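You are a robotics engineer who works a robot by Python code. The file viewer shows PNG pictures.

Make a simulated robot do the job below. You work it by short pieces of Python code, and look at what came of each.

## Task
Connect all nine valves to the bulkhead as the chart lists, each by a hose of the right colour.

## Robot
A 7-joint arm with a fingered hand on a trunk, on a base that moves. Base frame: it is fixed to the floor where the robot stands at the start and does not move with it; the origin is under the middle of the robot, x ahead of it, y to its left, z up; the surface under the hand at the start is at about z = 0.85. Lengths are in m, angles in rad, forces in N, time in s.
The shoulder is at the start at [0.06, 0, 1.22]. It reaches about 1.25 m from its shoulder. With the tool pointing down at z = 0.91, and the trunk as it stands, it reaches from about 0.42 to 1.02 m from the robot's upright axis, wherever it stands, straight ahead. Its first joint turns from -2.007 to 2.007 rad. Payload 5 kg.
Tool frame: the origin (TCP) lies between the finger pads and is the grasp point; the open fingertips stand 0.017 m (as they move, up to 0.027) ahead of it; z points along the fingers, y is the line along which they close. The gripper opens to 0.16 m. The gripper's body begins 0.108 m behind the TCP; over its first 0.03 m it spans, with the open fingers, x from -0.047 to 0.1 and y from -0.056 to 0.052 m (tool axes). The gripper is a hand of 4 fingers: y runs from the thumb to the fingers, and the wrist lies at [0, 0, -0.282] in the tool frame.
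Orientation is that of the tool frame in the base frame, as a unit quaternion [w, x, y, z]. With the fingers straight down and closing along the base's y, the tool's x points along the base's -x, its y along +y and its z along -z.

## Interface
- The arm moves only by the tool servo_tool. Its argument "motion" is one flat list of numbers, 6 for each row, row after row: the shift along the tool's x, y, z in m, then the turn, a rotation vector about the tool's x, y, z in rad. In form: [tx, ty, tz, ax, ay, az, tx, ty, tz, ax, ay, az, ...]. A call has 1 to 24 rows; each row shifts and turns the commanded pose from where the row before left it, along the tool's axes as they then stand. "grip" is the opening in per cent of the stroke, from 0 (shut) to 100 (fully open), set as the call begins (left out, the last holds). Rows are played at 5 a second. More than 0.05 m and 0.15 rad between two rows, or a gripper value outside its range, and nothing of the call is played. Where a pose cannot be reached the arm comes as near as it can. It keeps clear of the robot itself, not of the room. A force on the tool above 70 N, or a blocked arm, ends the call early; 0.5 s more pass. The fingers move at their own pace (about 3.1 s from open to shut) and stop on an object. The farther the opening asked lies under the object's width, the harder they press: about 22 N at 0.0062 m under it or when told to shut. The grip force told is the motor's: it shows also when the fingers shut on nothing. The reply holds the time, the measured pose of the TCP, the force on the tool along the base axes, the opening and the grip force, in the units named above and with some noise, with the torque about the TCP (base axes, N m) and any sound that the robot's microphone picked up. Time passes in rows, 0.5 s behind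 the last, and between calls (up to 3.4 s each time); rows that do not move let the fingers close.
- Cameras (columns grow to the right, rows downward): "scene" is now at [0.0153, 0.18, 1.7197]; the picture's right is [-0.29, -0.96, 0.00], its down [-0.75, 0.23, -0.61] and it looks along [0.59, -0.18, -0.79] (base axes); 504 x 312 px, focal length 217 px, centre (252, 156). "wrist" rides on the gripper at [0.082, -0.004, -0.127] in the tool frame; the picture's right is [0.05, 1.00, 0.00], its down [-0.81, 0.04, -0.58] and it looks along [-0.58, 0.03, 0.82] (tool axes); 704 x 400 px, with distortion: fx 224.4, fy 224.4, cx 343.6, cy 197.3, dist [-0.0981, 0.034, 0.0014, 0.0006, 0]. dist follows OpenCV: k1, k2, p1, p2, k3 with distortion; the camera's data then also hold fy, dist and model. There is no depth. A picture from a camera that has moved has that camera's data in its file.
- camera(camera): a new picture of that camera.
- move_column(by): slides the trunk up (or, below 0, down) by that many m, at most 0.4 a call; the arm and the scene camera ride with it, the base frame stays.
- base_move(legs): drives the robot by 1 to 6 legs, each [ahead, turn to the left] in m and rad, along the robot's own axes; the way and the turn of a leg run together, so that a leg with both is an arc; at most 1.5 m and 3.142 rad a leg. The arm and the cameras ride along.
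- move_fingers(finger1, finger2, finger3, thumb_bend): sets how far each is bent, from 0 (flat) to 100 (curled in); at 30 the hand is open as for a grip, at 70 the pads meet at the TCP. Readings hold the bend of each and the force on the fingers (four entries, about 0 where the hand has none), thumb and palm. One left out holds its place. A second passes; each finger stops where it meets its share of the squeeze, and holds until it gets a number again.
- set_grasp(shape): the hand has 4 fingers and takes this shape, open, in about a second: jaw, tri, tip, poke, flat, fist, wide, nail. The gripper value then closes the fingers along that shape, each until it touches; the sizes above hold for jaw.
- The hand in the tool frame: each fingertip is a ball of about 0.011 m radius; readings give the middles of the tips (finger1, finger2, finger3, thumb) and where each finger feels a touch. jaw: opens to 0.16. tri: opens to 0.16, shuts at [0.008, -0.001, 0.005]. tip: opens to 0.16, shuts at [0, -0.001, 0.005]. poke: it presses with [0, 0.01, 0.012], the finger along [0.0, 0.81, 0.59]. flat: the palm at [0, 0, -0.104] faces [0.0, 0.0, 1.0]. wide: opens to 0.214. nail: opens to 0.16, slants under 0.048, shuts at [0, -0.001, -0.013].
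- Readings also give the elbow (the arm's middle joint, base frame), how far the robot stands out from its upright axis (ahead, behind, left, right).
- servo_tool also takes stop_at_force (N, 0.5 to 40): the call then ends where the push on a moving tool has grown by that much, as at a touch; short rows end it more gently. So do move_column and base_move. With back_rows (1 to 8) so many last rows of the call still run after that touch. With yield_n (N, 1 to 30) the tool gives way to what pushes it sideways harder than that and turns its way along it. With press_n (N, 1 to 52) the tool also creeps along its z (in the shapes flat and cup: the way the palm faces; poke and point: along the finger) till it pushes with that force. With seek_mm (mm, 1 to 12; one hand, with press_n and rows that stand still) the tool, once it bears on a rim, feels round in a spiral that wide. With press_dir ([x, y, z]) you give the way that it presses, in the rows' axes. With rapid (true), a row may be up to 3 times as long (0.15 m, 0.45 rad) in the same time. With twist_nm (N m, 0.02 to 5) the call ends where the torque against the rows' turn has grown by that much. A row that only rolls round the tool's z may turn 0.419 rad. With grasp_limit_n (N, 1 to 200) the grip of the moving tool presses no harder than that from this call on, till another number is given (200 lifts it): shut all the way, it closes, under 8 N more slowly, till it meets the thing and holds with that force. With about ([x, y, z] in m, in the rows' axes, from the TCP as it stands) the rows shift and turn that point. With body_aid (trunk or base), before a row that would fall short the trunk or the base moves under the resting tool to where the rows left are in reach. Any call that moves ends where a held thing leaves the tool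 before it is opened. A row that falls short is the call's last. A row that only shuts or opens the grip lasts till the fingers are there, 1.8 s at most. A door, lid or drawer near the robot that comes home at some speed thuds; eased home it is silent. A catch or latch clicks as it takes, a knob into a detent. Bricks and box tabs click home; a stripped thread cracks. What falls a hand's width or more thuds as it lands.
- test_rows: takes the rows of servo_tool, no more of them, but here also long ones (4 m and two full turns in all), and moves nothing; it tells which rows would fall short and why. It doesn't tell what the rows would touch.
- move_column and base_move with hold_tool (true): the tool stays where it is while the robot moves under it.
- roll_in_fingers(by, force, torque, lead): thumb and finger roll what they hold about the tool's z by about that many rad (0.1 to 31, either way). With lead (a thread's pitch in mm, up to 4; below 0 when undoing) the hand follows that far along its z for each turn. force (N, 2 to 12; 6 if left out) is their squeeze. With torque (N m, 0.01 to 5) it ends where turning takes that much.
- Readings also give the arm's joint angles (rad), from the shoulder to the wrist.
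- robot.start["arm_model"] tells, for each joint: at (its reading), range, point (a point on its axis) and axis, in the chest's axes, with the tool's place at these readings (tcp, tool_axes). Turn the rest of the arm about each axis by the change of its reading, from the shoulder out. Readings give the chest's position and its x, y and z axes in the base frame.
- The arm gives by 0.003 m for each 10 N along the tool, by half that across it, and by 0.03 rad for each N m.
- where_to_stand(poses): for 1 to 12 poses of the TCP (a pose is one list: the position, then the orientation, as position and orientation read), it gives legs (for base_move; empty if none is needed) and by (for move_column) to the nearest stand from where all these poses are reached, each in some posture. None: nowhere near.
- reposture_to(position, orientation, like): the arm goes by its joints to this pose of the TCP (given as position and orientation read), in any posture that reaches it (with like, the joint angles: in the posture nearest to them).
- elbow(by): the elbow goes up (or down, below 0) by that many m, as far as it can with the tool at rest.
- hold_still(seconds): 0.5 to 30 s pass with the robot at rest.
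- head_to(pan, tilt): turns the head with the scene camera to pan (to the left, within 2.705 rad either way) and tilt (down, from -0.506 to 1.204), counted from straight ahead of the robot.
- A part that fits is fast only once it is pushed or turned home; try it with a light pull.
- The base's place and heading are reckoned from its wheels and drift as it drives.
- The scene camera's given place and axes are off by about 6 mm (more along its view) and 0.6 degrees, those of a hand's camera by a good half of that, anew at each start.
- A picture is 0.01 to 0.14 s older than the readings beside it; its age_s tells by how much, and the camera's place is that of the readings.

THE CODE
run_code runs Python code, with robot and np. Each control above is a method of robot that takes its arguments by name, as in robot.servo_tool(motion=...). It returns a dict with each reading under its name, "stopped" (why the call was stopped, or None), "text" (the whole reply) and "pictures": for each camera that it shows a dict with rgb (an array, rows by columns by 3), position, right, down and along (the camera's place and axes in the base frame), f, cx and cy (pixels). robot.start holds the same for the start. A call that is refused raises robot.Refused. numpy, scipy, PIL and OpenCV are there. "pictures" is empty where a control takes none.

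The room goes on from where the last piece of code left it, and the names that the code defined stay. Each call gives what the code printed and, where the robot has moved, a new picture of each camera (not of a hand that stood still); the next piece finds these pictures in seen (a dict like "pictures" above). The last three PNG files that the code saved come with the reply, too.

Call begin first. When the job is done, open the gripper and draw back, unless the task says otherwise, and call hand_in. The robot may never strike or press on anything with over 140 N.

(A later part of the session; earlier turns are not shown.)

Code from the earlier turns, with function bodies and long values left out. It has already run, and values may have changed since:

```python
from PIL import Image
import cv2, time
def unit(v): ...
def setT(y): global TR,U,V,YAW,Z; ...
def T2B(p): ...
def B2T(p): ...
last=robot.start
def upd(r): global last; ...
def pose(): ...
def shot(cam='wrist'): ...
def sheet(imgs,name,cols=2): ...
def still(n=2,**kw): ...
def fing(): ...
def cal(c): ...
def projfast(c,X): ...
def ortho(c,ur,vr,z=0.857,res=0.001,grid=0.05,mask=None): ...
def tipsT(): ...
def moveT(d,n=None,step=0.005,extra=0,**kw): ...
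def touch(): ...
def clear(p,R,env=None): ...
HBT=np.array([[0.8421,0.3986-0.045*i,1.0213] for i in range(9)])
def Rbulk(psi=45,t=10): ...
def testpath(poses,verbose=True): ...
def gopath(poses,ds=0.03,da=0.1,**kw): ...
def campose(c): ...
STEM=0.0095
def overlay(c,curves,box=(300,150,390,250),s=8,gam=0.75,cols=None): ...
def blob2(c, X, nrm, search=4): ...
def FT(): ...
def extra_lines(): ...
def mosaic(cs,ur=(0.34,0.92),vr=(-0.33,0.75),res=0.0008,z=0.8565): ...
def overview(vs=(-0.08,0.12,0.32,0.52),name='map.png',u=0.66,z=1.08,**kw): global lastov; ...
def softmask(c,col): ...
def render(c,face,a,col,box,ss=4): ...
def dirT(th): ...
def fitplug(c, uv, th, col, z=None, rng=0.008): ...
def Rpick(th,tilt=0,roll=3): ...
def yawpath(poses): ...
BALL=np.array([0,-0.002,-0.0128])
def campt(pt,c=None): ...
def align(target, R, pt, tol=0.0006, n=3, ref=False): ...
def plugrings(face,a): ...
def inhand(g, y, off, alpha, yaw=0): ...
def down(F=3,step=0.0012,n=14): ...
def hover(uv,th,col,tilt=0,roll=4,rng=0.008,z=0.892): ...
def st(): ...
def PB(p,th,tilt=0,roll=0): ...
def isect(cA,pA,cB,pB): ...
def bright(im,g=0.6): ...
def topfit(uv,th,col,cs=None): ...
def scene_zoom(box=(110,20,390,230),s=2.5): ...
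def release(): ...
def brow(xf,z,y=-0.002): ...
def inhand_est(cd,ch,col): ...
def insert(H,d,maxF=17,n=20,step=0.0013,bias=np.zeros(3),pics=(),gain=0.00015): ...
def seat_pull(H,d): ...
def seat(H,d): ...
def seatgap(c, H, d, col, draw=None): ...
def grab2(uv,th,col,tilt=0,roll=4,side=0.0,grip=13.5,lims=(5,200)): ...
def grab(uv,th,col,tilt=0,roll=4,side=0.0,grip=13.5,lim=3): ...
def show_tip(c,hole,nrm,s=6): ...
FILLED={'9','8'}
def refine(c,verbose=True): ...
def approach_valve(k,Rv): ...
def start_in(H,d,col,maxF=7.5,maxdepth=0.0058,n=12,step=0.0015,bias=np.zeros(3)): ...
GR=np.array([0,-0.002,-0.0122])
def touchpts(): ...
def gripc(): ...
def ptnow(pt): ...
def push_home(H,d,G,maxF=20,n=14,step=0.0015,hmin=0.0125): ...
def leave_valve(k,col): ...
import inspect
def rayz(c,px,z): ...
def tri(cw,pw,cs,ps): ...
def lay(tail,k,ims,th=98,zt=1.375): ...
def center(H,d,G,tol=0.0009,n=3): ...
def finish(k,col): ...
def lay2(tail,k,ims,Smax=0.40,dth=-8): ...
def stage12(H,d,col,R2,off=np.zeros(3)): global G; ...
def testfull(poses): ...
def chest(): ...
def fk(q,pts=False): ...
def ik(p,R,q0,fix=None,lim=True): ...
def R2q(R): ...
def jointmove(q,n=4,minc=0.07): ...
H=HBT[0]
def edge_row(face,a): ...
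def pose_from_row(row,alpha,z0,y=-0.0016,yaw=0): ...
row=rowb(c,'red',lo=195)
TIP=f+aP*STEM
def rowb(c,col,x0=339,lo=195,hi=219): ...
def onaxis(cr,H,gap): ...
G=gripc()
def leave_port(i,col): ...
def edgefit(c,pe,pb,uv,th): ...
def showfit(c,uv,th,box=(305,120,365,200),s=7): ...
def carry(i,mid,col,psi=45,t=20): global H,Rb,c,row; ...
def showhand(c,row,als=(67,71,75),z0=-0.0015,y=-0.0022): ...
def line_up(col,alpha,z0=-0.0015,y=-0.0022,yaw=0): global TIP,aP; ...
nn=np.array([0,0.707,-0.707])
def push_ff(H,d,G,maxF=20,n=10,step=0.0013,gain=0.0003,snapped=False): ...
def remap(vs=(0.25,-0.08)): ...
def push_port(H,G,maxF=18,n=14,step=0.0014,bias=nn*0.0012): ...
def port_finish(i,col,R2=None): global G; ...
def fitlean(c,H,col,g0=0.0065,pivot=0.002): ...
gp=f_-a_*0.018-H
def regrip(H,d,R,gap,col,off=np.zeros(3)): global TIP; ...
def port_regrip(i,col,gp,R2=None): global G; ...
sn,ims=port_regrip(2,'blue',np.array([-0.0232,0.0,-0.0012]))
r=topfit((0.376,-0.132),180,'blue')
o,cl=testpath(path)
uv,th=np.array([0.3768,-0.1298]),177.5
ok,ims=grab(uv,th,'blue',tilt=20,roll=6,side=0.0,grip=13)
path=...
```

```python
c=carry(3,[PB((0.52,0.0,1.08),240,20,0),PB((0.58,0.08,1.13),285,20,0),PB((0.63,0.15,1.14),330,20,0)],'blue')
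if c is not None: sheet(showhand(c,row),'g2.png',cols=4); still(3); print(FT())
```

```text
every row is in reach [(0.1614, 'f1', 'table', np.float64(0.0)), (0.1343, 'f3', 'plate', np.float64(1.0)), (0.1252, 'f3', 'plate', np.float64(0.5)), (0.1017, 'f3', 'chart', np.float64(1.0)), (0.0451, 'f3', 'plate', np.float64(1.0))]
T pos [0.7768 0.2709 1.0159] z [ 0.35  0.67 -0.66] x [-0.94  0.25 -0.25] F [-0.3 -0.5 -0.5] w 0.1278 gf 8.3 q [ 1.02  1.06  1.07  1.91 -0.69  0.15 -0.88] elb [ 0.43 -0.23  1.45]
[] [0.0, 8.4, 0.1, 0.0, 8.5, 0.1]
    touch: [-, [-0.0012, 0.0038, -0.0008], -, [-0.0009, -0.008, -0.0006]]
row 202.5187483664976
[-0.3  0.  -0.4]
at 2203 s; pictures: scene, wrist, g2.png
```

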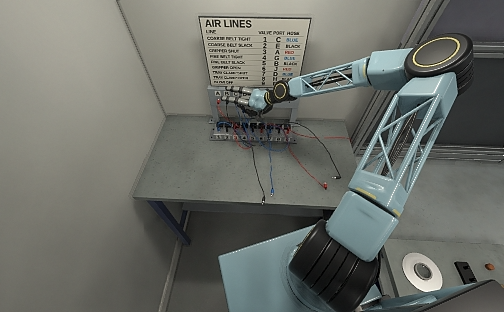

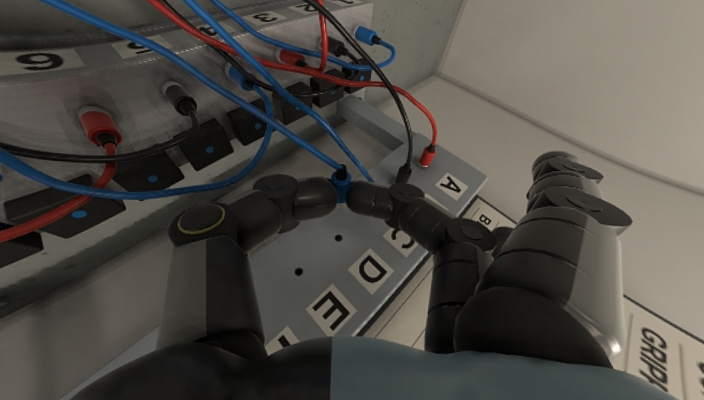

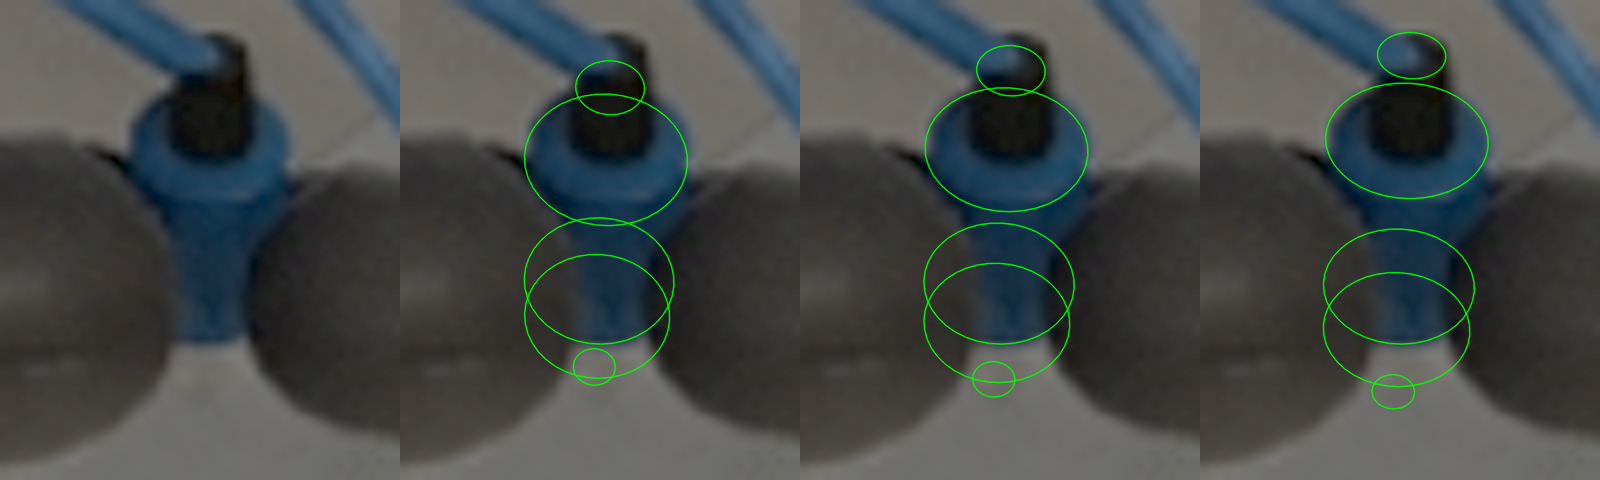

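```python
def port_start(i,col,alpha,y=-0.002):
    global gp
    c=line_up(col,alpha,y=y); ims=[cv2.resize(show_tip(c,H,U)[1],None,fx=0.75,fy=0.75)]
    still(3)
    if np.linalg.norm(FT())>1.5: print('tension?',FT()); return False,ims
    c,depth,slip=start_in(H,(1,0,0),col,maxF=5.2,step=0.0013,maxdepth=0.0066,n=14)
    g=seatgap(c,H,(1,0,0),col); print(depth,slip,last['finger forces'],'gap',g); ims+=[cv2.resize(show_tip(c,H,U)[1],None,fx=0.75,fy=0.75)]
    if g>0.0075 or depth<0.004: print('not in'); return False,ims
    still(6,grip=14); print('open',FT(),extra_lines())
    c=shot(); f_,a_,im=fitlean(c,H,col,g0=0.006); gp=f_-a_*0.018-H; print('grip point',(gp*1000).round(1))
    return True,ims+[cv2.resize(overlay(c,[],(305,150,375,220),8,gam=0.6),None,fx=0.75,fy=0.75),cv2.resize(im,None,fx=0.75,fy=0.75)]
ok,ims=port_start(3,'blue',72,y=-0.0018); sheet(ims,'g.png',cols=4)
```

```text
[-0.0224 -0.0018  0.0058]
[(0.0028, 'f3', 'chart'), (0.0064, 'palm', 'plate'), (0.009, 'th', 'plate')]
[-0.5  0.1  0.5]
[ 0.0017 -0.0017 -0.0004] [ 0.3 -0.2 -0.3] row 202.6
refine: no holes
[-0.0057  0.0017  0.0004]
0 [-4.   0.2  1.4] [-0.2  0.7 -0.1] -0.0 []
1 [-2.6  1.4  1.5] [ 0.3  0.5 -0.1] -0.0 []
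2 [-0.7  2.1  2.1] [ 0.   0.  -0.3] -0.0 []
3 [0.6 2.2 1.3] [ 0.1 -0.4 -0.4] -0.0 []
4 [0.9 1.1 1.6] [-0.1 -0.3 -0. ] -0.0 []
5 [3.1 1.7 2.5] [-1.8 -0.3 -1. ] -0.0 []
6 [3.2 1.8 2.2] [-3.2  0.  -1.2] -0.1 []
7 [5.9 0.5 1.2] [-3.5 -1.2 -1.9] -1.1 []
8 [6.4 2.  0.8] [-5.1 -0.6 -0.9] -1.1 []
9 [ 6.4 -0.2  1.3] [-6.5 -1.2 -2. ] -1.2 []
0.006410520013114818 -1.1500958109096473 [0.1, 8.3, 0.0, 0.1, 13.5, 0.0] gap 0.0034030545742038502
open [-1.3 -0.5 -0.3] []
lean fit gap 0.0039 tilts [-0.7 -2.4] q 0.64
grip point [-21.9   0.3   1. ]
at 2217 s; pictures: scene, wrist, g.png
```

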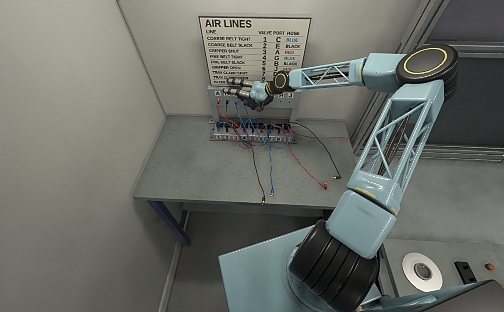

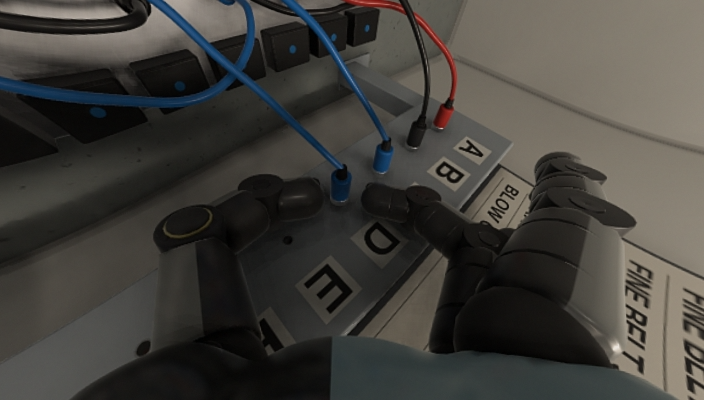

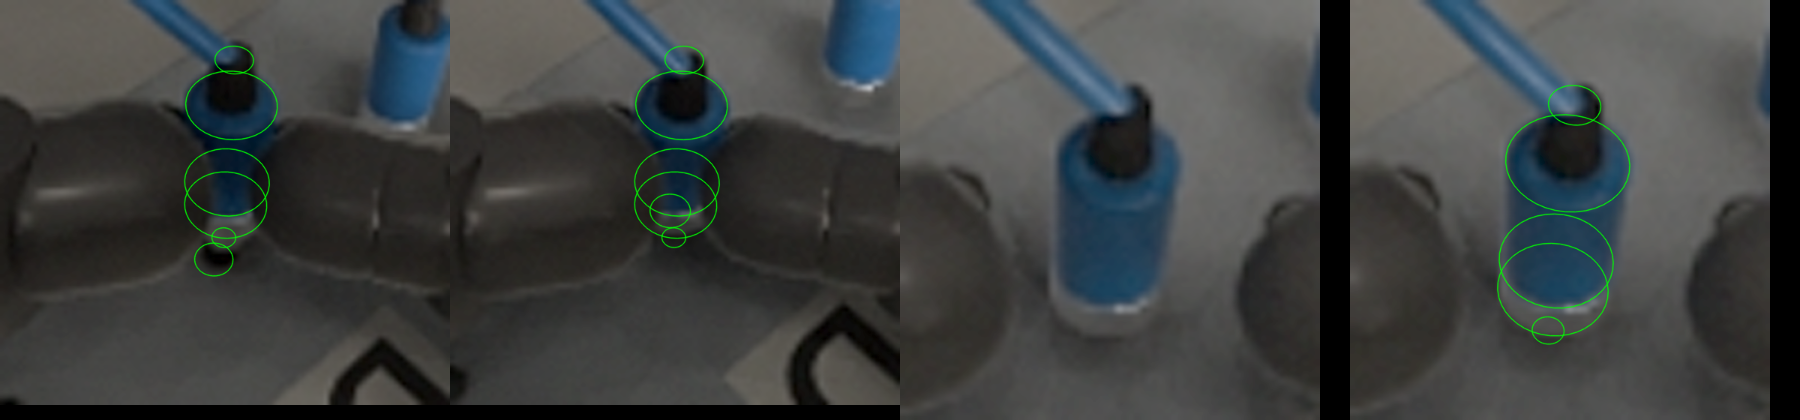

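```python
cc=cal(c); print([(n,projfast(cc,T2B(HBT[j])).round(1)) for j,n in enumerate('ABCDEFGHJ')])
gp=np.array([-0.0226,0.0003,0.0005])
sn,ims=port_regrip(3,'blue',gp); sheet(ims,'g.png',cols=3)
if sn: remap()
```

```text
[('A', array([422.5, 165.5])), ('B', array([399.1, 185.8])), ('C', array([371. , 209.9])), ('D', array([337.4, 238.6])), ('E', array([297.4, 272.4])), ('F', array([250.5, 311.9])), ('G', array([194.4, 359.1])), ('H', array([112.5, 430.5])), ('J', array([-113. ,  636.7]))]
at [-0.0001 -0.0008 -0.0007] [ 0.2  0.1 -0.3] []
[0.0, 18.3, 0.0, 0.1, 19.2, 0.0] [ 0.3 -0.5  0.2]
    touch: [-, [-0.0001, 0.0051, -0.0129], -, [0.0, -0.0081, -0.0143]]
TIP [-0.0247 -0.0025 -0.0015]
G [-0.0001 -0.0015 -0.0136] over axis [-22.6   0.4   1.1]
center [-22.6  -0.4   1.9] [-0.9  0.3  0.4]
center [-22.2  -0.3   0.9] [-0.2  1.1  2.7]
0 [-22.7   0.7  -0.7] [-2.8  0.4  1.6] [0.0, 20.2, 0.0, 19.0, 0.0] []
1 [-21.4   0.8  -0.9] [-6.8  0.2  1.6] [0.0, 20.3, 0.0, 19.6, 0.0] []
2 [-21.    0.8  -0.8] [-7.9 -0.6  1.2] [0.0, 20.2, 0.1, 19.8, 0.1] []
3 [-22.1   2.9   0. ] [-9.8 -0.7  1.3] [0.1, 20.2, 0.0, 20.2, 0.0] []
4 [-18.8   0.6  -0.9] [-11.2  -0.1   0.9] [0.1, 20.7, 0.0, 20.2, 0.0] []
5 [-17.5   2.4   1.2] [-9.5 -0.8  0.7] [0.0, 20.5, 0.2, 20.4, 0.1] ['heard: snap']
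6 [-16.3   1.3   0. ] [-9.7  0.5  1. ] [0.0, 20.9, 0.8, 19.8, 0.0] []
7 [-15.9   1.4  -0.2] [-11.6   1.2   1.3] [0.0, 21.0, 0.0, 19.7, 0.0] []
8 [-16.5   1.4  -0.8] [-14.8   1.1   1.2] [0.0, 21.5, 0.0, 20.5, 0.0] []
snap True
    touch: [-, [0.0, 0.0042, -0.0126], -, [-0.0006, -0.007, -0.0154]]
open [-6.4  0.1 -0.4] []
gap 0.0017934508125165335 [ 0.1 -0.7 -0.7] []
[ 0.8 -0.4 -0.4] []
every row is in reach [(0.0618, 'f3', 'chart', np.float64(0.0)), (0.1265, 'f3', 'chart', np.float64(0.08)), (0.1597, 'f1', 'chart', np.float64(0.29))]
gopath err [-0.0038  0.0024 -0.0013] 0.0027268888248638727
T pos [ 0.6177 -0.0801  1.1455] z [ 0.42 -0.   -0.91] x [ 0.91 -0.    0.42] F [-0.3  0.6  0.4] w 0.1599 gf 0.0 q [0.95 0.14 0.4  2.26 0.1  0.33 1.28] elb [ 0.16 -0.03  1.71]
at 2248 s; pictures: scene, wrist, g.png, map.png
```

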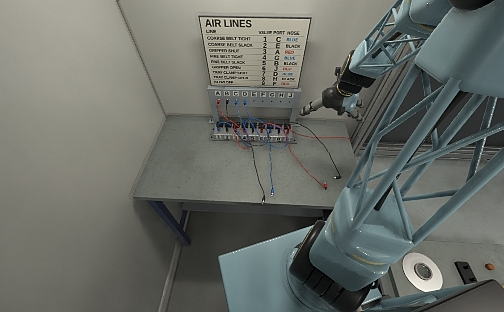

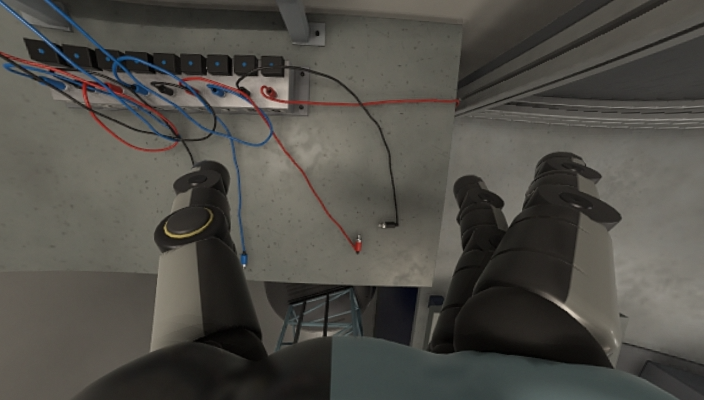

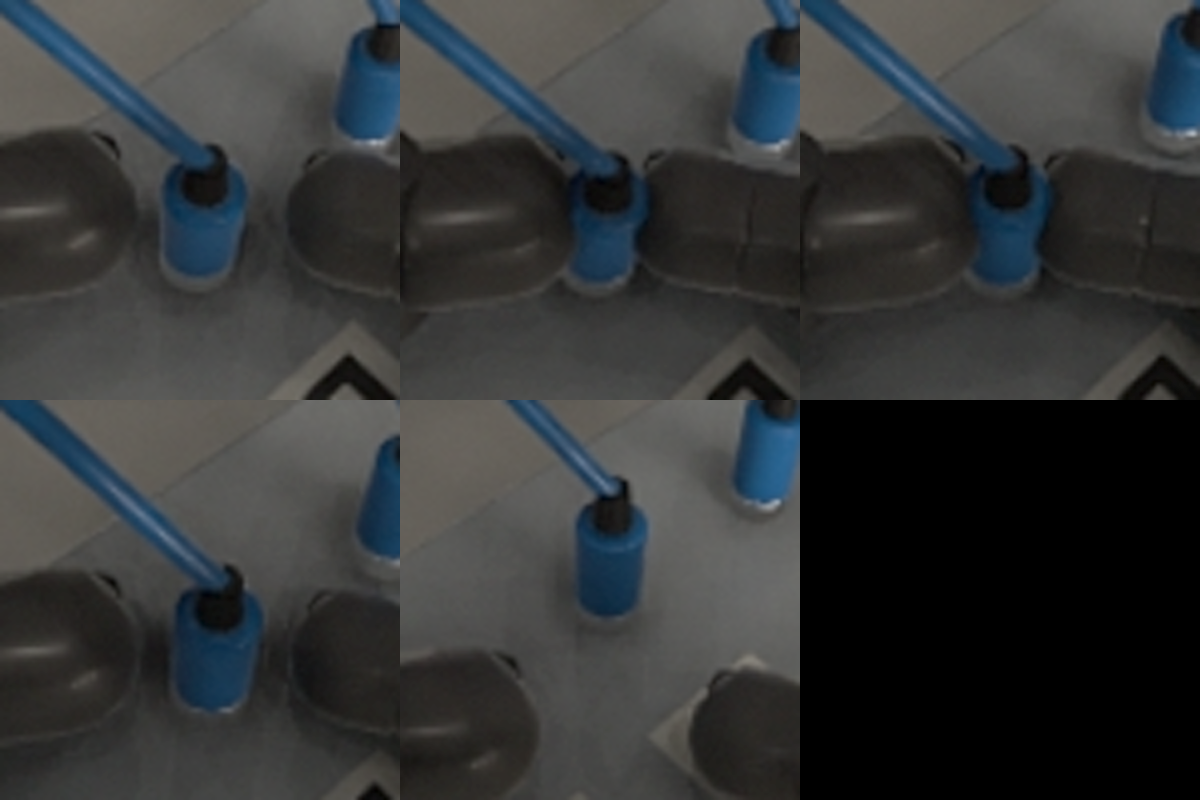

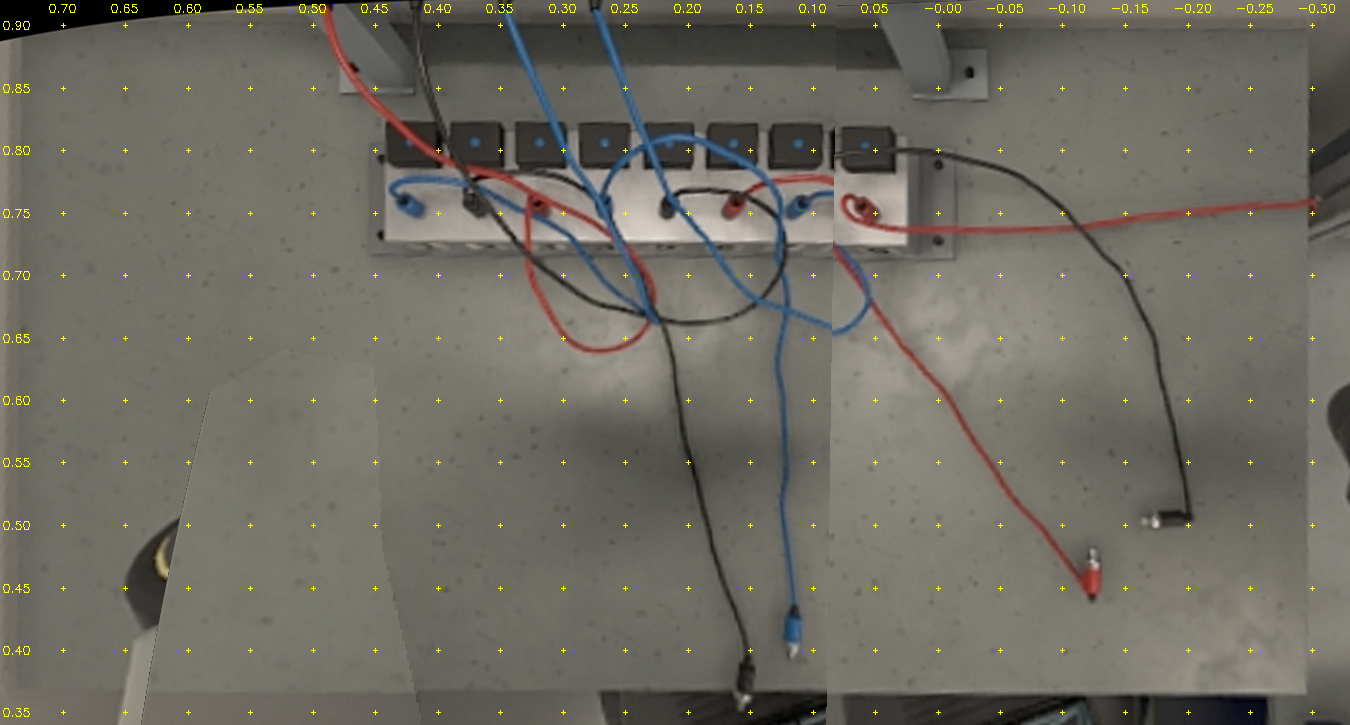

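```python
exec(inspect.getsource(blob2).replace('bg<45','bg<26'))
def leave_port(i,col):
    H=HBT[i]
    if FT()[0]<-11: moveT((-0.002,0,0),n=1,extra=1)
    still(6,grip=14); print('open',FT(),extra_lines()); ims=[overlay(shot(),[],(290,135,390,235),5)]
    p,R=pose(); d=-B2T(R[:,2]); d[0]=0; d=unit(d)
    moveT(d*0.014+[-0.005,0,0],step=0.006); moveT(d*0.025+[-0.005,0,0],step=0.008,extra=1)
    c=shot(); ims+=[overlay(c,[],(290,115,390,215),5)]; print('gap',seatgap(c,H,(1,0,0),col),FT(),extra_lines())
    moveT(d*0.03+[-0.06,0,0.02],step=0.015); print(FT(),extra_lines()); ims+=[shot()['rgb']]
    return ims
r=topfit((0.382,0.155),175,'black'); uv,th=np.array([0.382,0.155]),175
path=[PB((0.50,0.1,1.08),th,15,3),PB((uv[0],uv[1],0.94),th,20,6)]
o,cl=testpath(path)
if o:
    gopath(path,ds=0.03,da=0.12,grip=15)
    uv2,th2,q_,ims0=hover(uv,th,'black',20,6); st(); c=shot()
    sheet(showfit(c,uv2,th2),'g0.png')
```

```text
topfit [0.3809 0.1535] 176.3 0.67
every row is in reach [(0.17, 'f1', 'fence', np.float64(0.0)), (0.0768, 'th', 'table', np.float64(1.0))]
fit [0.3823 0.1546] 179.5 0.7
T pos [0.376  0.1523 0.8776] z [-0.35 -0.07 -0.94] x [ 0.93 -0.11 -0.34] F [ 0.6 -0.2 -0.2] w 0.024 gf 0.1 q [ 0.27  0.67  0.29  2.35 -0.26  0.52  2.26] elb [0.4  0.06 1.58]
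at 2252 s; pictures: scene, wrist, g0.png
```

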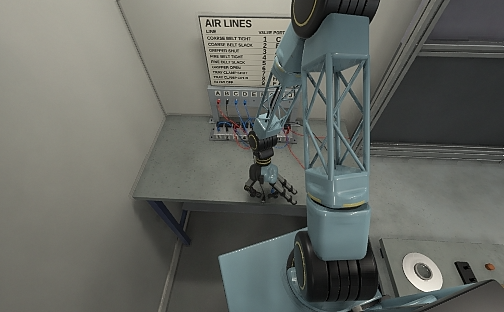

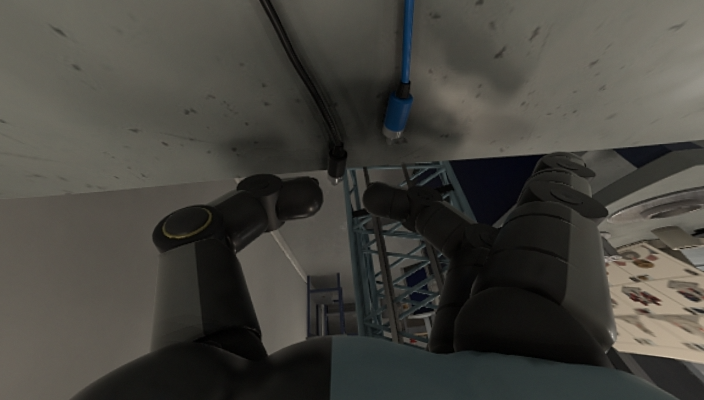

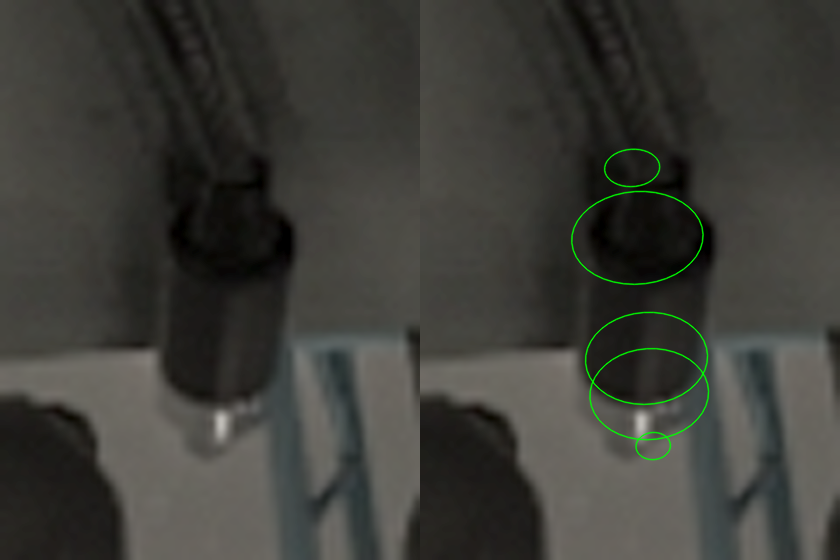

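```python
uv,th=edgefit(c,(335.6,177.2),(338.8,143.5),uv2,th2); ims0=showfit(c,uv,th,s=5)
ok,ims=grab(uv,th,'black',tilt=20,roll=6.5,side=0.0,grip=13)
print(ok); fing(); sheet(ims+ims0[1:],'g.png',cols=3)
if ok:
    c=carry(4,[PB((0.41,0.16,0.94),185,20,3),PB((0.50,0.15,1.07),230,20,0),PB((0.57,0.14,1.13),285,20,0),PB((0.63,0.15,1.13),330,20,0)],'black')
    if c is not None: sheet(showhand(c,row),'g2.png',cols=4); still(3); print(FT())
```

```text
edgefit [  0.3823   0.1539 171.9066] [ 0.    0.02  0.   -0.06]
down [0.3825 0.153  0.8645] [-0.2  1.1  3.6] 207.0
shut [0.1, 2.7, 0.0, 0.0, 3.5, 0.0] [-0.1  0.2  2.5] 207.7
    touch: [-, [0.0007, 0.0039, -0.0072], -, [0.0031, -0.0099, -0.0068]]
held [0.1, 8.5, 0.0, 0.0, 8.3, 0.0] 205.3
    touch: [-, [-0.0007, 0.0046, -0.0018], -, [-0.0008, -0.0069, -0.001]]
True
fingers w 0.1271 bend [4.0, 74.0, 6.0, 59.0] tips [[0.0296, 0.1222, -0.0134], [-0.001, 0.0111, -0.0118], [-0.0295, 0.1193, -0.0109], [0.0004, -0.0169, -0.0137]] ff [0.1, 8.5, 0.0, 0.0, 8.3, 0.0] gf 8.5
every row is in reach [(0.0153, 'th', 'table', np.float64(0.0)), (0.0779, 'th', 'table', np.float64(0.0)), (0.1436, 'f3', 'plate', np.float64(1.0)), (0.1258, 'f3', 'plate', np.float64(0.71)), (0.1017, 'f3', 'chart', np.float64(1.0)), (0.0451, 'f3', 'plate', np.float64(1.0))]
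T pos [0.7758 0.2296 1.0183] z [ 0.35  0.66 -0.66] x [-0.94  0.25 -0.25] F [-0.8 -0.8 -0.5] w 0.1302 gf 8.7 q [ 1.13  1.14  1.17  1.92 -0.92  0.25 -0.75] elb [ 0.42 -0.27  1.41]
[] [0.0, 8.4, 0.1, 0.0, 8.3, 0.0]
    touch: [-, [-0.0009, 0.0033, -0.0017], -, [-0.0002, -0.0087, -0.002]]
row 204.7946781805769
[-0.3 -0.1 -0.5]
at 2283 s; pictures: scene, wrist, g.png, g2.png
```

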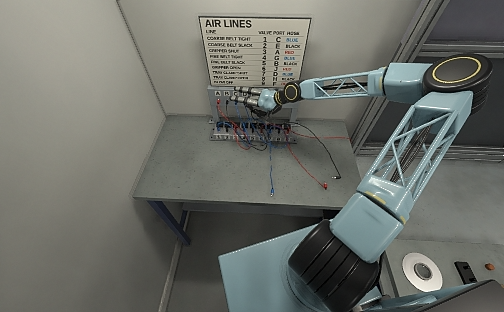

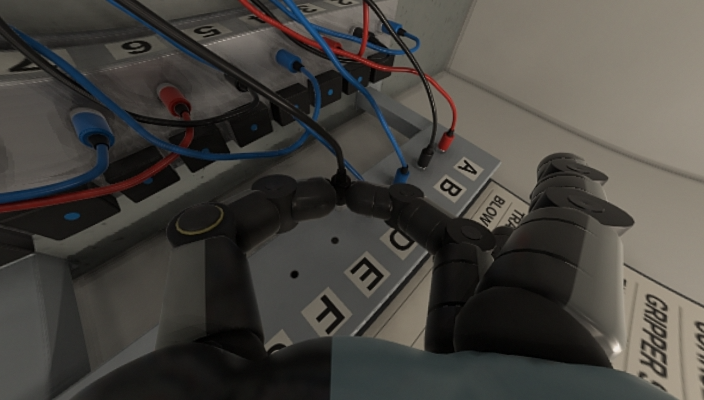

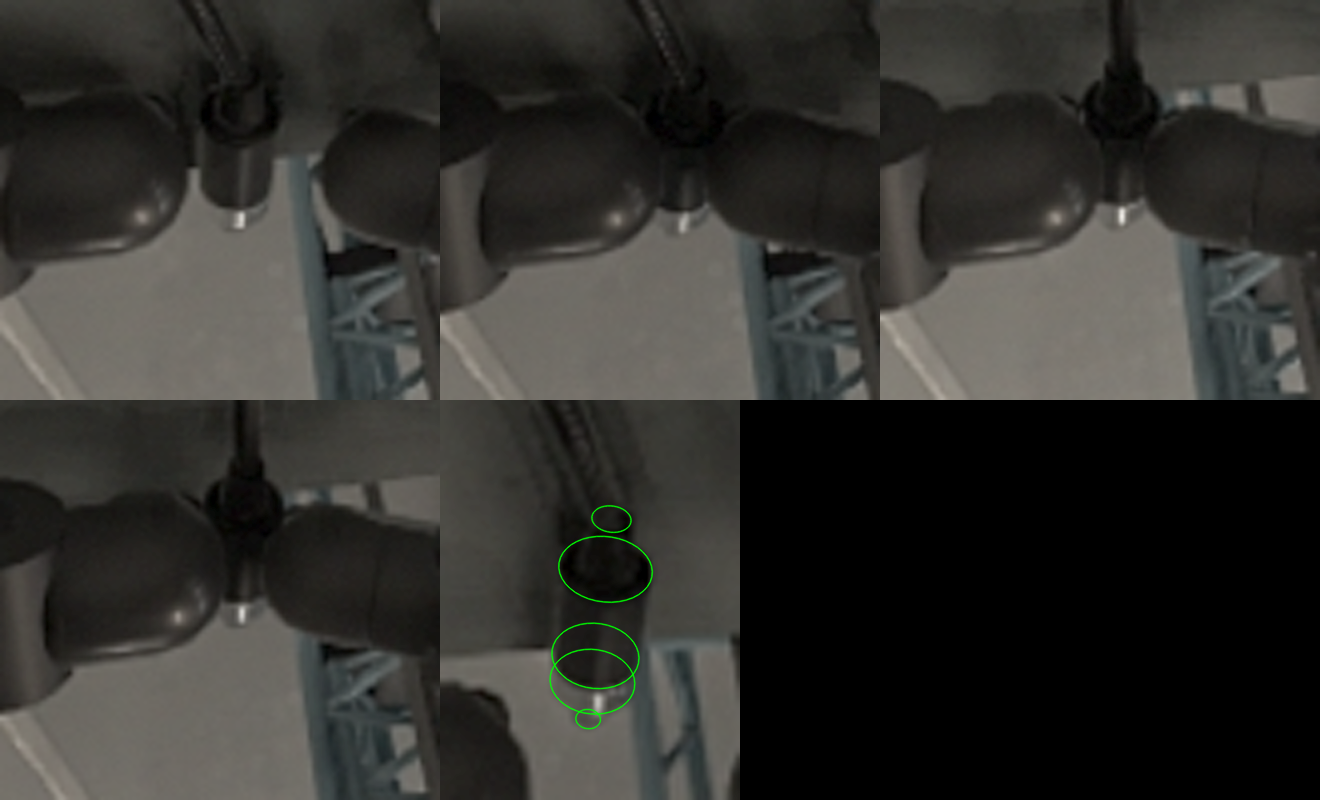

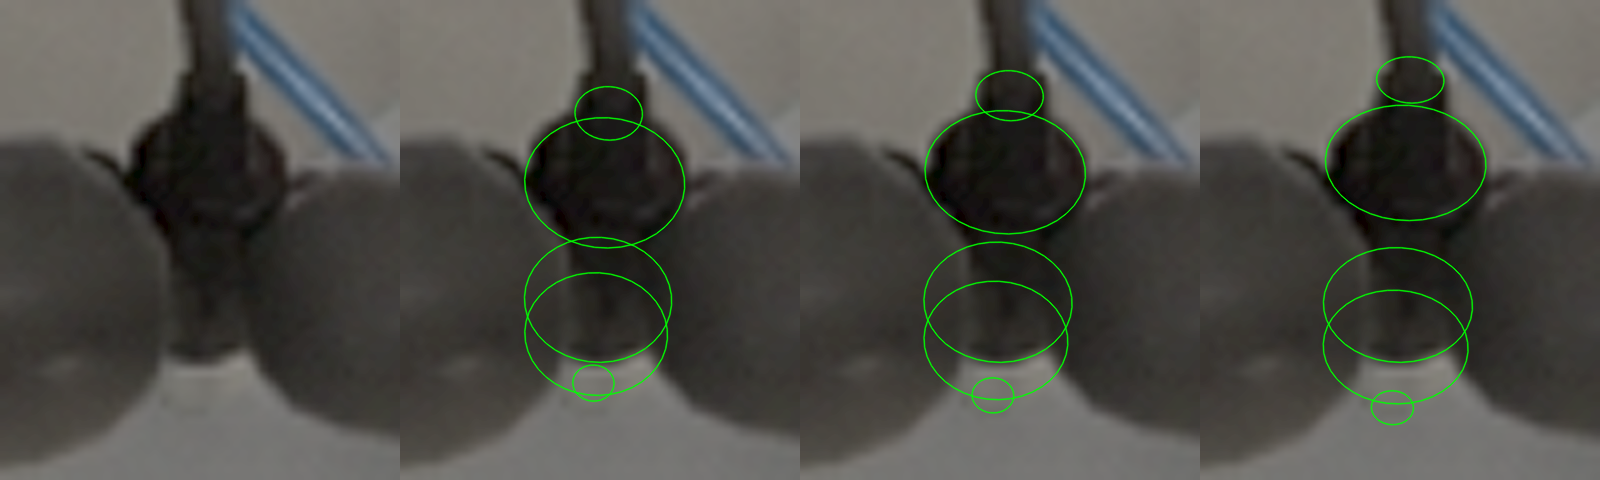

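```python
ok,ims=port_start(4,'black',71.5,y=-0.002); sheet(ims,'g.png',cols=4)
```

```text
[-0.025  -0.002   0.0069]
[(0.0056, 'f3', 'chart'), (0.0092, 'palm', 'plate'), (0.0119, 'th', 'plate')]
[-0.6  0.8  0.3]
[-0.0005 -0.0001  0.0009] [-0.1  0.5 -0.6] row 204.8
refine F res 0.02 d [-0.0001  0.0005  0.    ] [ 0.0003 -0.0002  0.0008]
[-0.0035  0.0001 -0.0009]
0 [-2.1  0.5  0.1] [-0.3 -0.1 -0. ] 0.0 []
1 [-1.   1.4 -0.1] [ 0.1  0.3 -0.4] -0.0 []
2 [0.2 1.2 0.5] [-0.   0.  -0.2] 0.1 []
3 [2.  0.1 0.4] [ 0.  -0.1 -0.1] 0.0 []
4 [1.7 1.  1.5] [ 0.2 -0.2 -0.5] 0.0 []
5 [3.3 0.9 1. ] [-0.4 -0.5 -0.6] 0.0 []
6 [4.5 0.2 1.1] [-2.6  0.3 -0.7] -1.1 []
7 [5.  0.3 0.9] [-3.4 -0.  -0.8] -1.1 []
8 [6.8 0.3 0.5] [-2.9 -0.1 -0.3] -2.2 []
0.006807734959466849 -2.2444839227954674 [0.1, 8.4, 0.0, 0.0, 9.0, 0.0] gap 0.006008873022863712
open [-0.6  0.  -0. ] []
lean fit gap 0.0047 tilts [-0.4 18.3] q 0.74
grip point [-21.4   0.2  -7.7]
at 2295 s; pictures: scene, wrist, g.png
```

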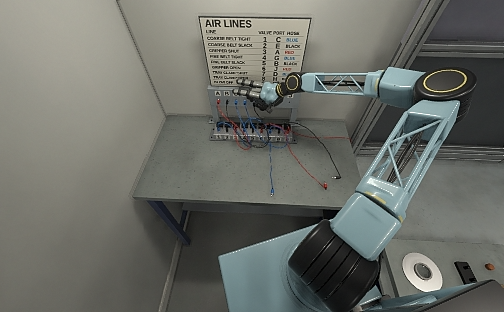

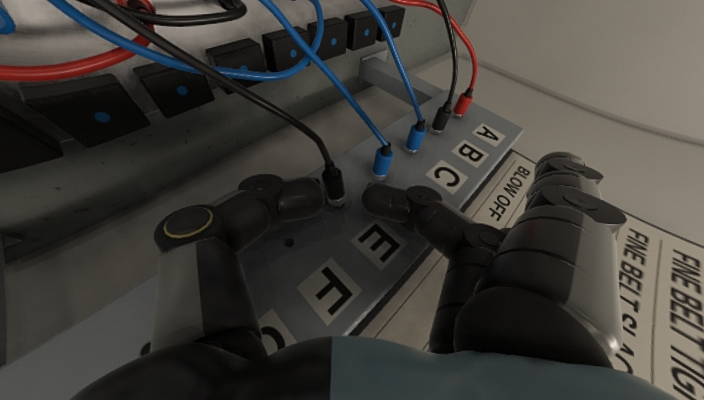

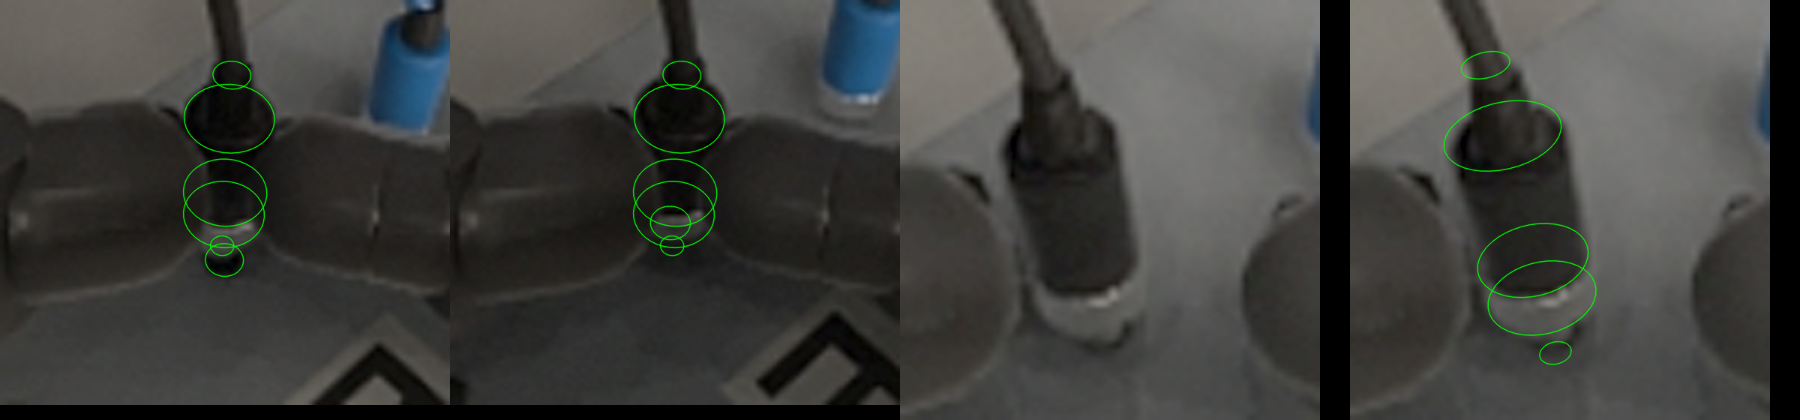

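```python
gp=np.array([-0.0245,-0.0006,-0.0044])
sn,ims=port_regrip(4,'black',gp); sheet(ims,'g.png',cols=3)
if sn: remap()
```

```text
at [ 0.0001 -0.0006 -0.0005] [-0.6  0.7 -0.1] []
[0.1, 18.9, 0.0, 0.1, 18.2, 0.0] [-0.6  1.2  0.9]
    touch: [-, [-0.0014, 0.0057, -0.0132], -, [0.0013, -0.0072, -0.0145]]
TIP [-0.0263  0.0012 -0.0037]
G [-0.0001 -0.0007 -0.0139] over axis [-25.1  -0.1  -2.7]
center [-25.1  -0.9  -1.8] [-1.  -0.1 -1.4]
0 [-24.4   0.5  -1.4] [-2.3 -0.9 -1.7] [0.0, 18.0, 0.1, 18.9, 0.0] []
1 [-23.7   0.5  -1. ] [-3.9 -0.6 -1.8] [0.1, 17.7, 0.0, 19.4, 0.1] []
2 [-23.6   0.5  -1.1] [-4.9 -0.1 -1.3] [0.0, 18.2, 0.0, 19.2, 0.0] []
3 [-22.2   0.7  -1.6] [-6.8 -0.6 -1.3] [0.1, 18.3, 0.0, 19.2, 0.0] []
4 [-22.5   0.3  -1. ] [-9.7 -0.4 -0.9] [0.0, 18.8, 0.0, 19.2, 0.0] []
5 [-20.9   0.6  -1.3] [-11.4  -0.8  -1.3] [0.0, 18.9, 0.0, 19.7, 0.0] []
6 [-18.5   0.6  -1.2] [-9.9 -0.7 -1. ] [0.1, 18.9, 0.0, 19.8, 0.0] []
7 [-15.9   0.3  -1.3] [-9.3 -0.  -0.5] [0.1, 19.3, 0.1, 19.5, 0.1] ['heard: snap']
8 [-15.7   0.5  -1.1] [-11.7  -0.8  -0.8] [0.0, 19.2, 0.0, 20.1, 0.0] []
9 [-16.4   0.6  -0.8] [-14.4  -0.9  -0.7] [0.0, 19.8, 0.1, 20.9, 0.1] []
snap True
    touch: [-, [0.0002, 0.0048, -0.0131], -, [0.0001, -0.0074, -0.0151]]
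open [-2.8 -0.3  0.5] []
gap 0.0034042373833997625 [-0.3 -0.1  0.5] []
[-0.2 -0.5  0. ] []
every row is in reach [(0.065, 'f3', 'chart', np.float64(0.0)), (0.1265, 'f3', 'chart', np.float64(0.08)), (0.1597, 'f1', 'chart', np.float64(0.29))]
gopath err [ 0.0039 -0.0022 -0.0005] 0.002266174487394458
T pos [ 0.6254 -0.0847  1.1463] z [ 0.42  0.   -0.91] x [0.91 0.   0.42] F [ 0.6  0.7 -0.1] w 0.1598 gf 0.1 q [ 1.13  0.17  0.59  2.24 -0.01  0.33  1.37] elb [ 0.16 -0.05  1.7 ]
at 2326 s; pictures: scene, wrist, g.png, map.png
```

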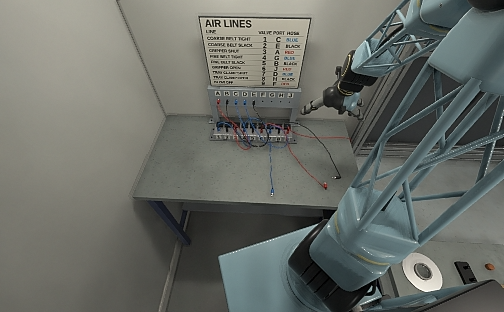

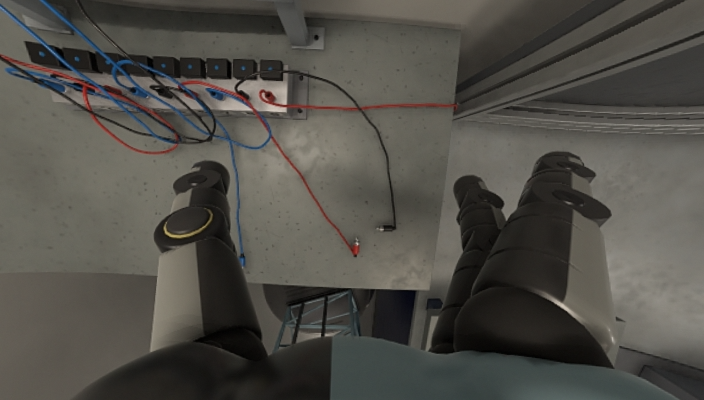

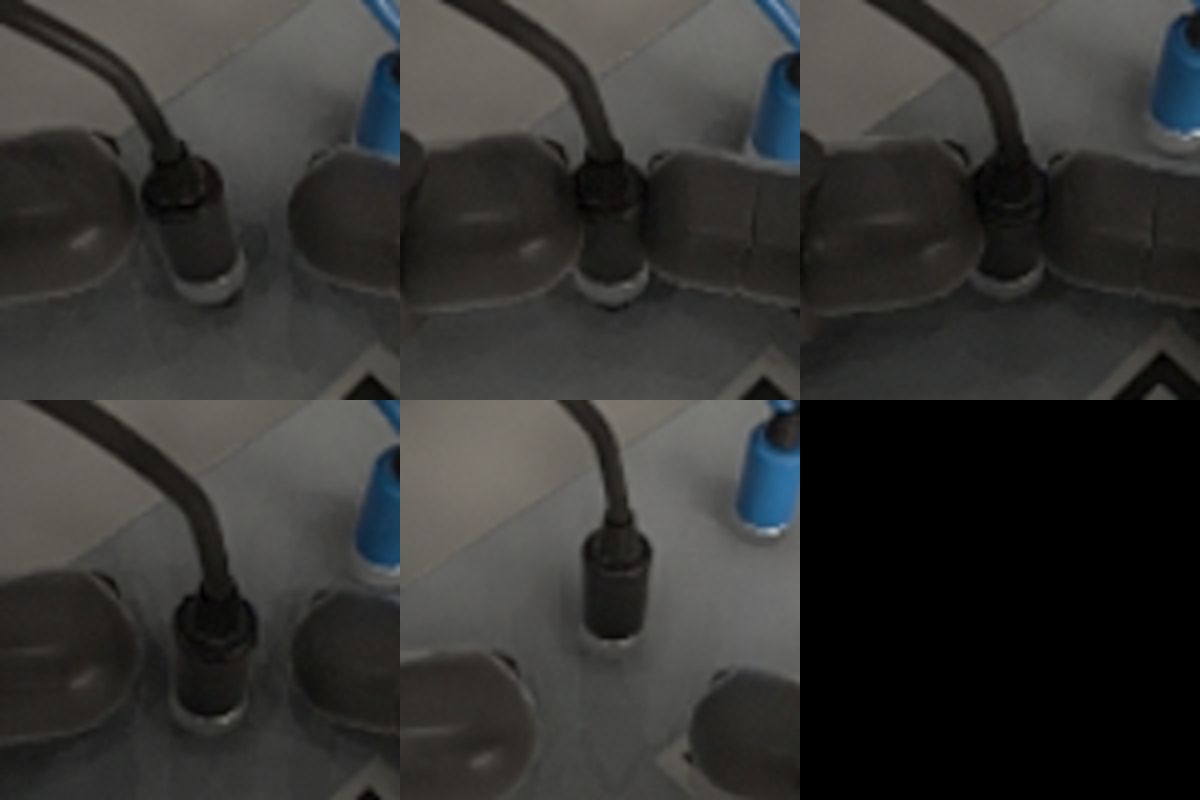

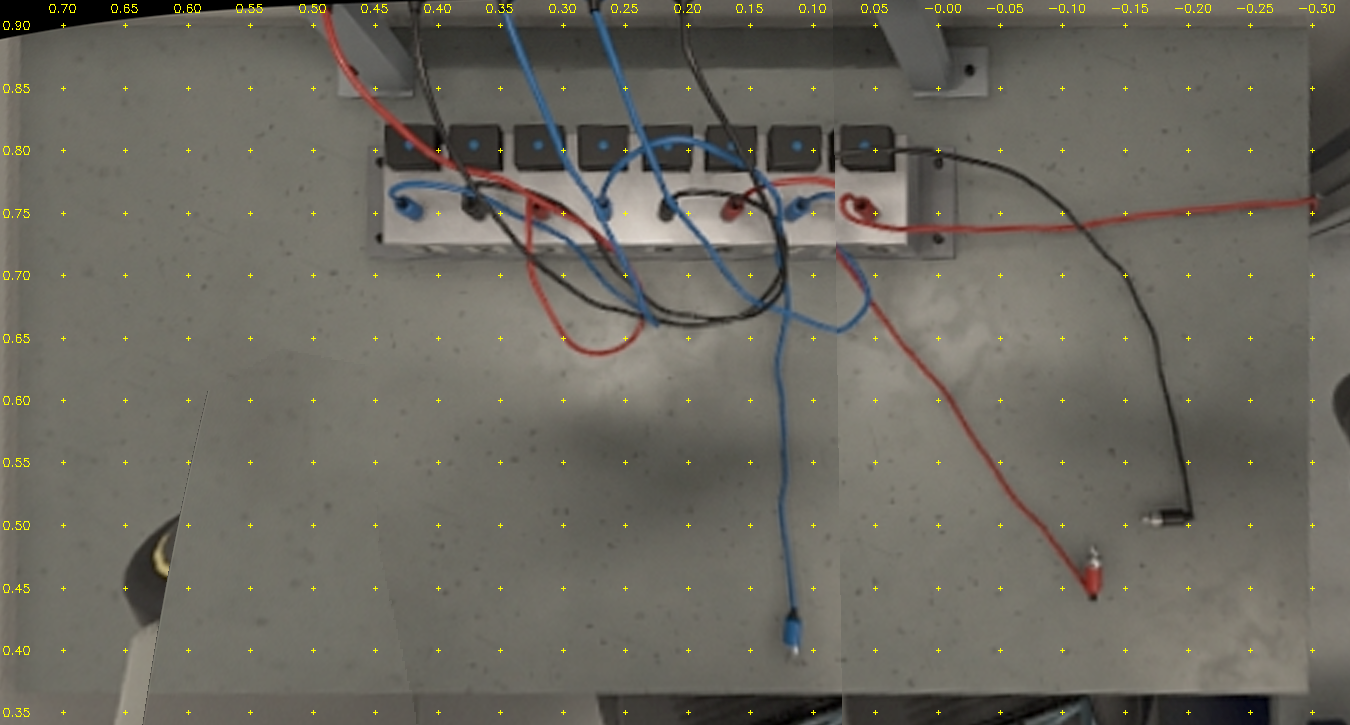

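```python
Image.fromarray(ortho(lastov[-1],(0.66,0.86),(-0.33,-0.05),z=0.852,res=0.0004,grid=0.02)).save('g0.png')
uvh=np.array([0.7505,-0.215]); th=274
for p_ in [PB((*uvh,0.863),th,0,4),PB((0.71,-0.245,1.0),th,0,2),PB((0.69,-0.24,1.12),th,0,0)]: print(clear(*p_)[:5])
path=[PB((0.62,-0.15,1.10),250,0,0),PB((0.70,-0.2,1.02),th,0,3),PB((*uvh,0.95),th,0,4),PB((*uvh,0.89),th,0,4)]
o,cl=testpath(path)
if o and cl[0]>0.01:
    gopath(path[:2],ds=0.03,da=0.1,grip=14); gopath(path[2:],ds=0.012); st()
    c=shot(); Image.fromarray(ortho(c,(0.70,0.80),(-0.28,-0.14),z=0.852,res=0.0002,grid=0.01)).save('g.png')
```

```text
[(0.0007, 'th', 'table'), (0.0026, 'f2', 'table'), (0.0151, 'f1', 'table'), (0.0151, 'f3', 'table'), (0.0172, 'f3', 'back')]
[(0.0502, 'wrist', 'fence'), (0.0548, 'palm', 'fence'), (0.0574, 'f3', 'back'), (0.0595, 'f3', 'fence'), (0.0616, 'f1', 'back')]
[(0.0601, 'wrist', 'fence'), (0.0602, 'palm', 'fence'), (0.0664, 'f3', 'fence'), (0.0772, 'f3', 'back'), (0.0814, 'f1', 'back')]
every row is in reach [(0.1108, 'f3', 'fence', np.float64(0.79)), (0.0675, 'f3', 'back', np.float64(1.0)), (0.0172, 'f3', 'back', np.float64(1.0)), (0.0172, 'f3', 'back', np.float64(0.0))]
T pos [ 0.7508 -0.2138  0.8754] z [ 0.07  0.01 -1.  ] x [-0.07  1.    0.01] F [-0.3  0.4 -0.1] w 0.0221 gf 0.0 q [ 1.11  0.99  0.61  1.64 -0.77  0.7   0.15] elb [ 0.39 -0.26  1.47]
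at 2333 s; pictures: scene, wrist, g0.png, g.png
```

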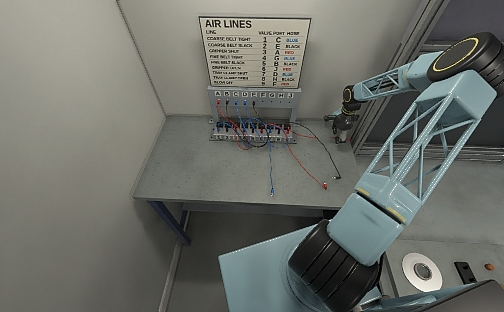

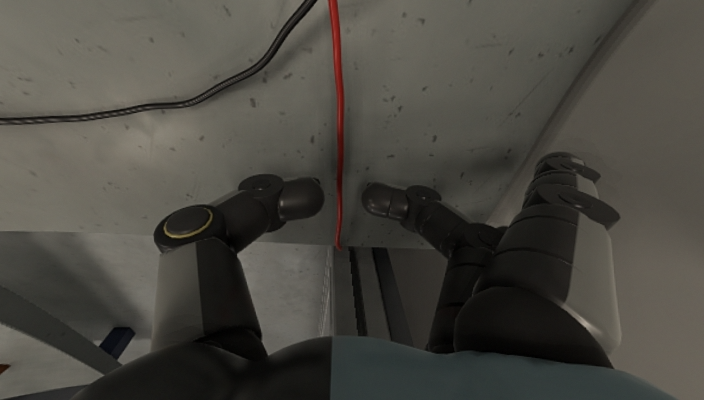

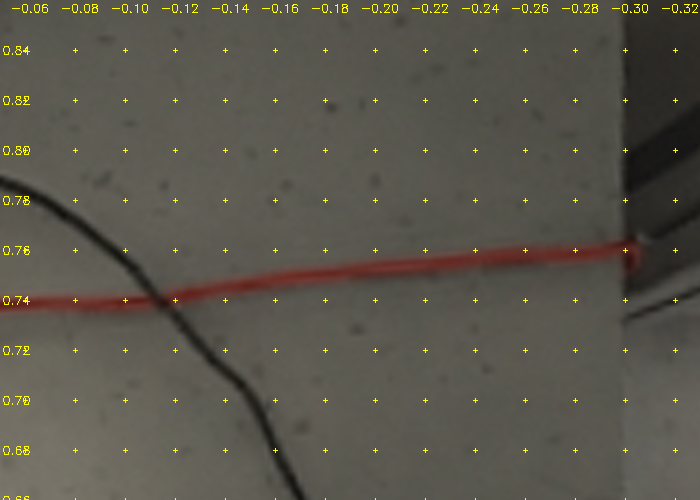

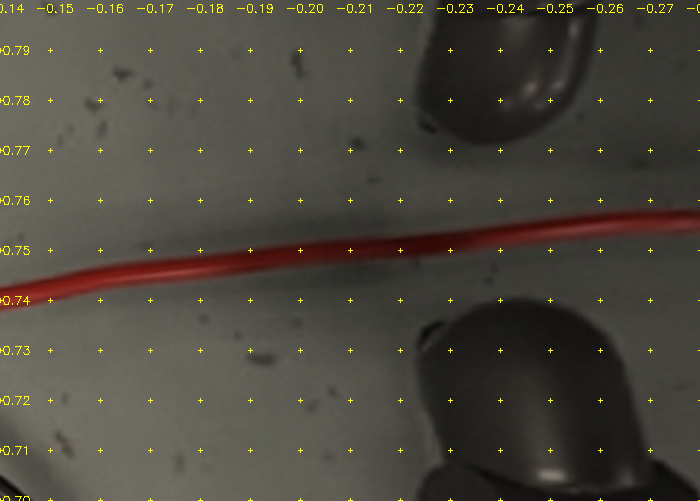

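```python
R=Rpick(th,0,3.5); bx=(270,120,410,280)
still(3,grip=10,grasp_limit_n=200)
c,e=align((*uvh,0.870),R,BALL,tol=0.001,n=2)
print(down()); ims=[overlay(shot(),[],bx,3)]
still(4,grip=0,grasp_limit_n=200); upd(robot.move_fingers(finger1=0,finger3=0)); fing(); touch(); ims+=[overlay(shot(),[],bx,3)]
moveT((-0.003,0,0.02),step=0.004,extra=2); ims+=[overlay(shot(),[],bx,3)]
moveT((-0.012,-0.01,0.05),step=0.007,extra=3); print(FT()); ims+=[overlay(shot(),[],bx,3)]
sheet(ims,'g.png',cols=4)
```

```text
[-0.4  0.5  2.1]
fingers w 0.1185 bend [5.0, 77.0, 0.0, 86.0] tips [[0.0296, 0.1192, -0.0101], [0.0003, 0.0033, -0.0116], [-0.0308, 0.1277, -0.017], [0.0001, -0.0097, -0.0144]] ff [0.1, 0.0, 0.0, 0.0, 0.0, 0.0] gf 0.1
[-0.1  0.4 -0.5]
at 2351 s; pictures: scene, wrist, g.png
```

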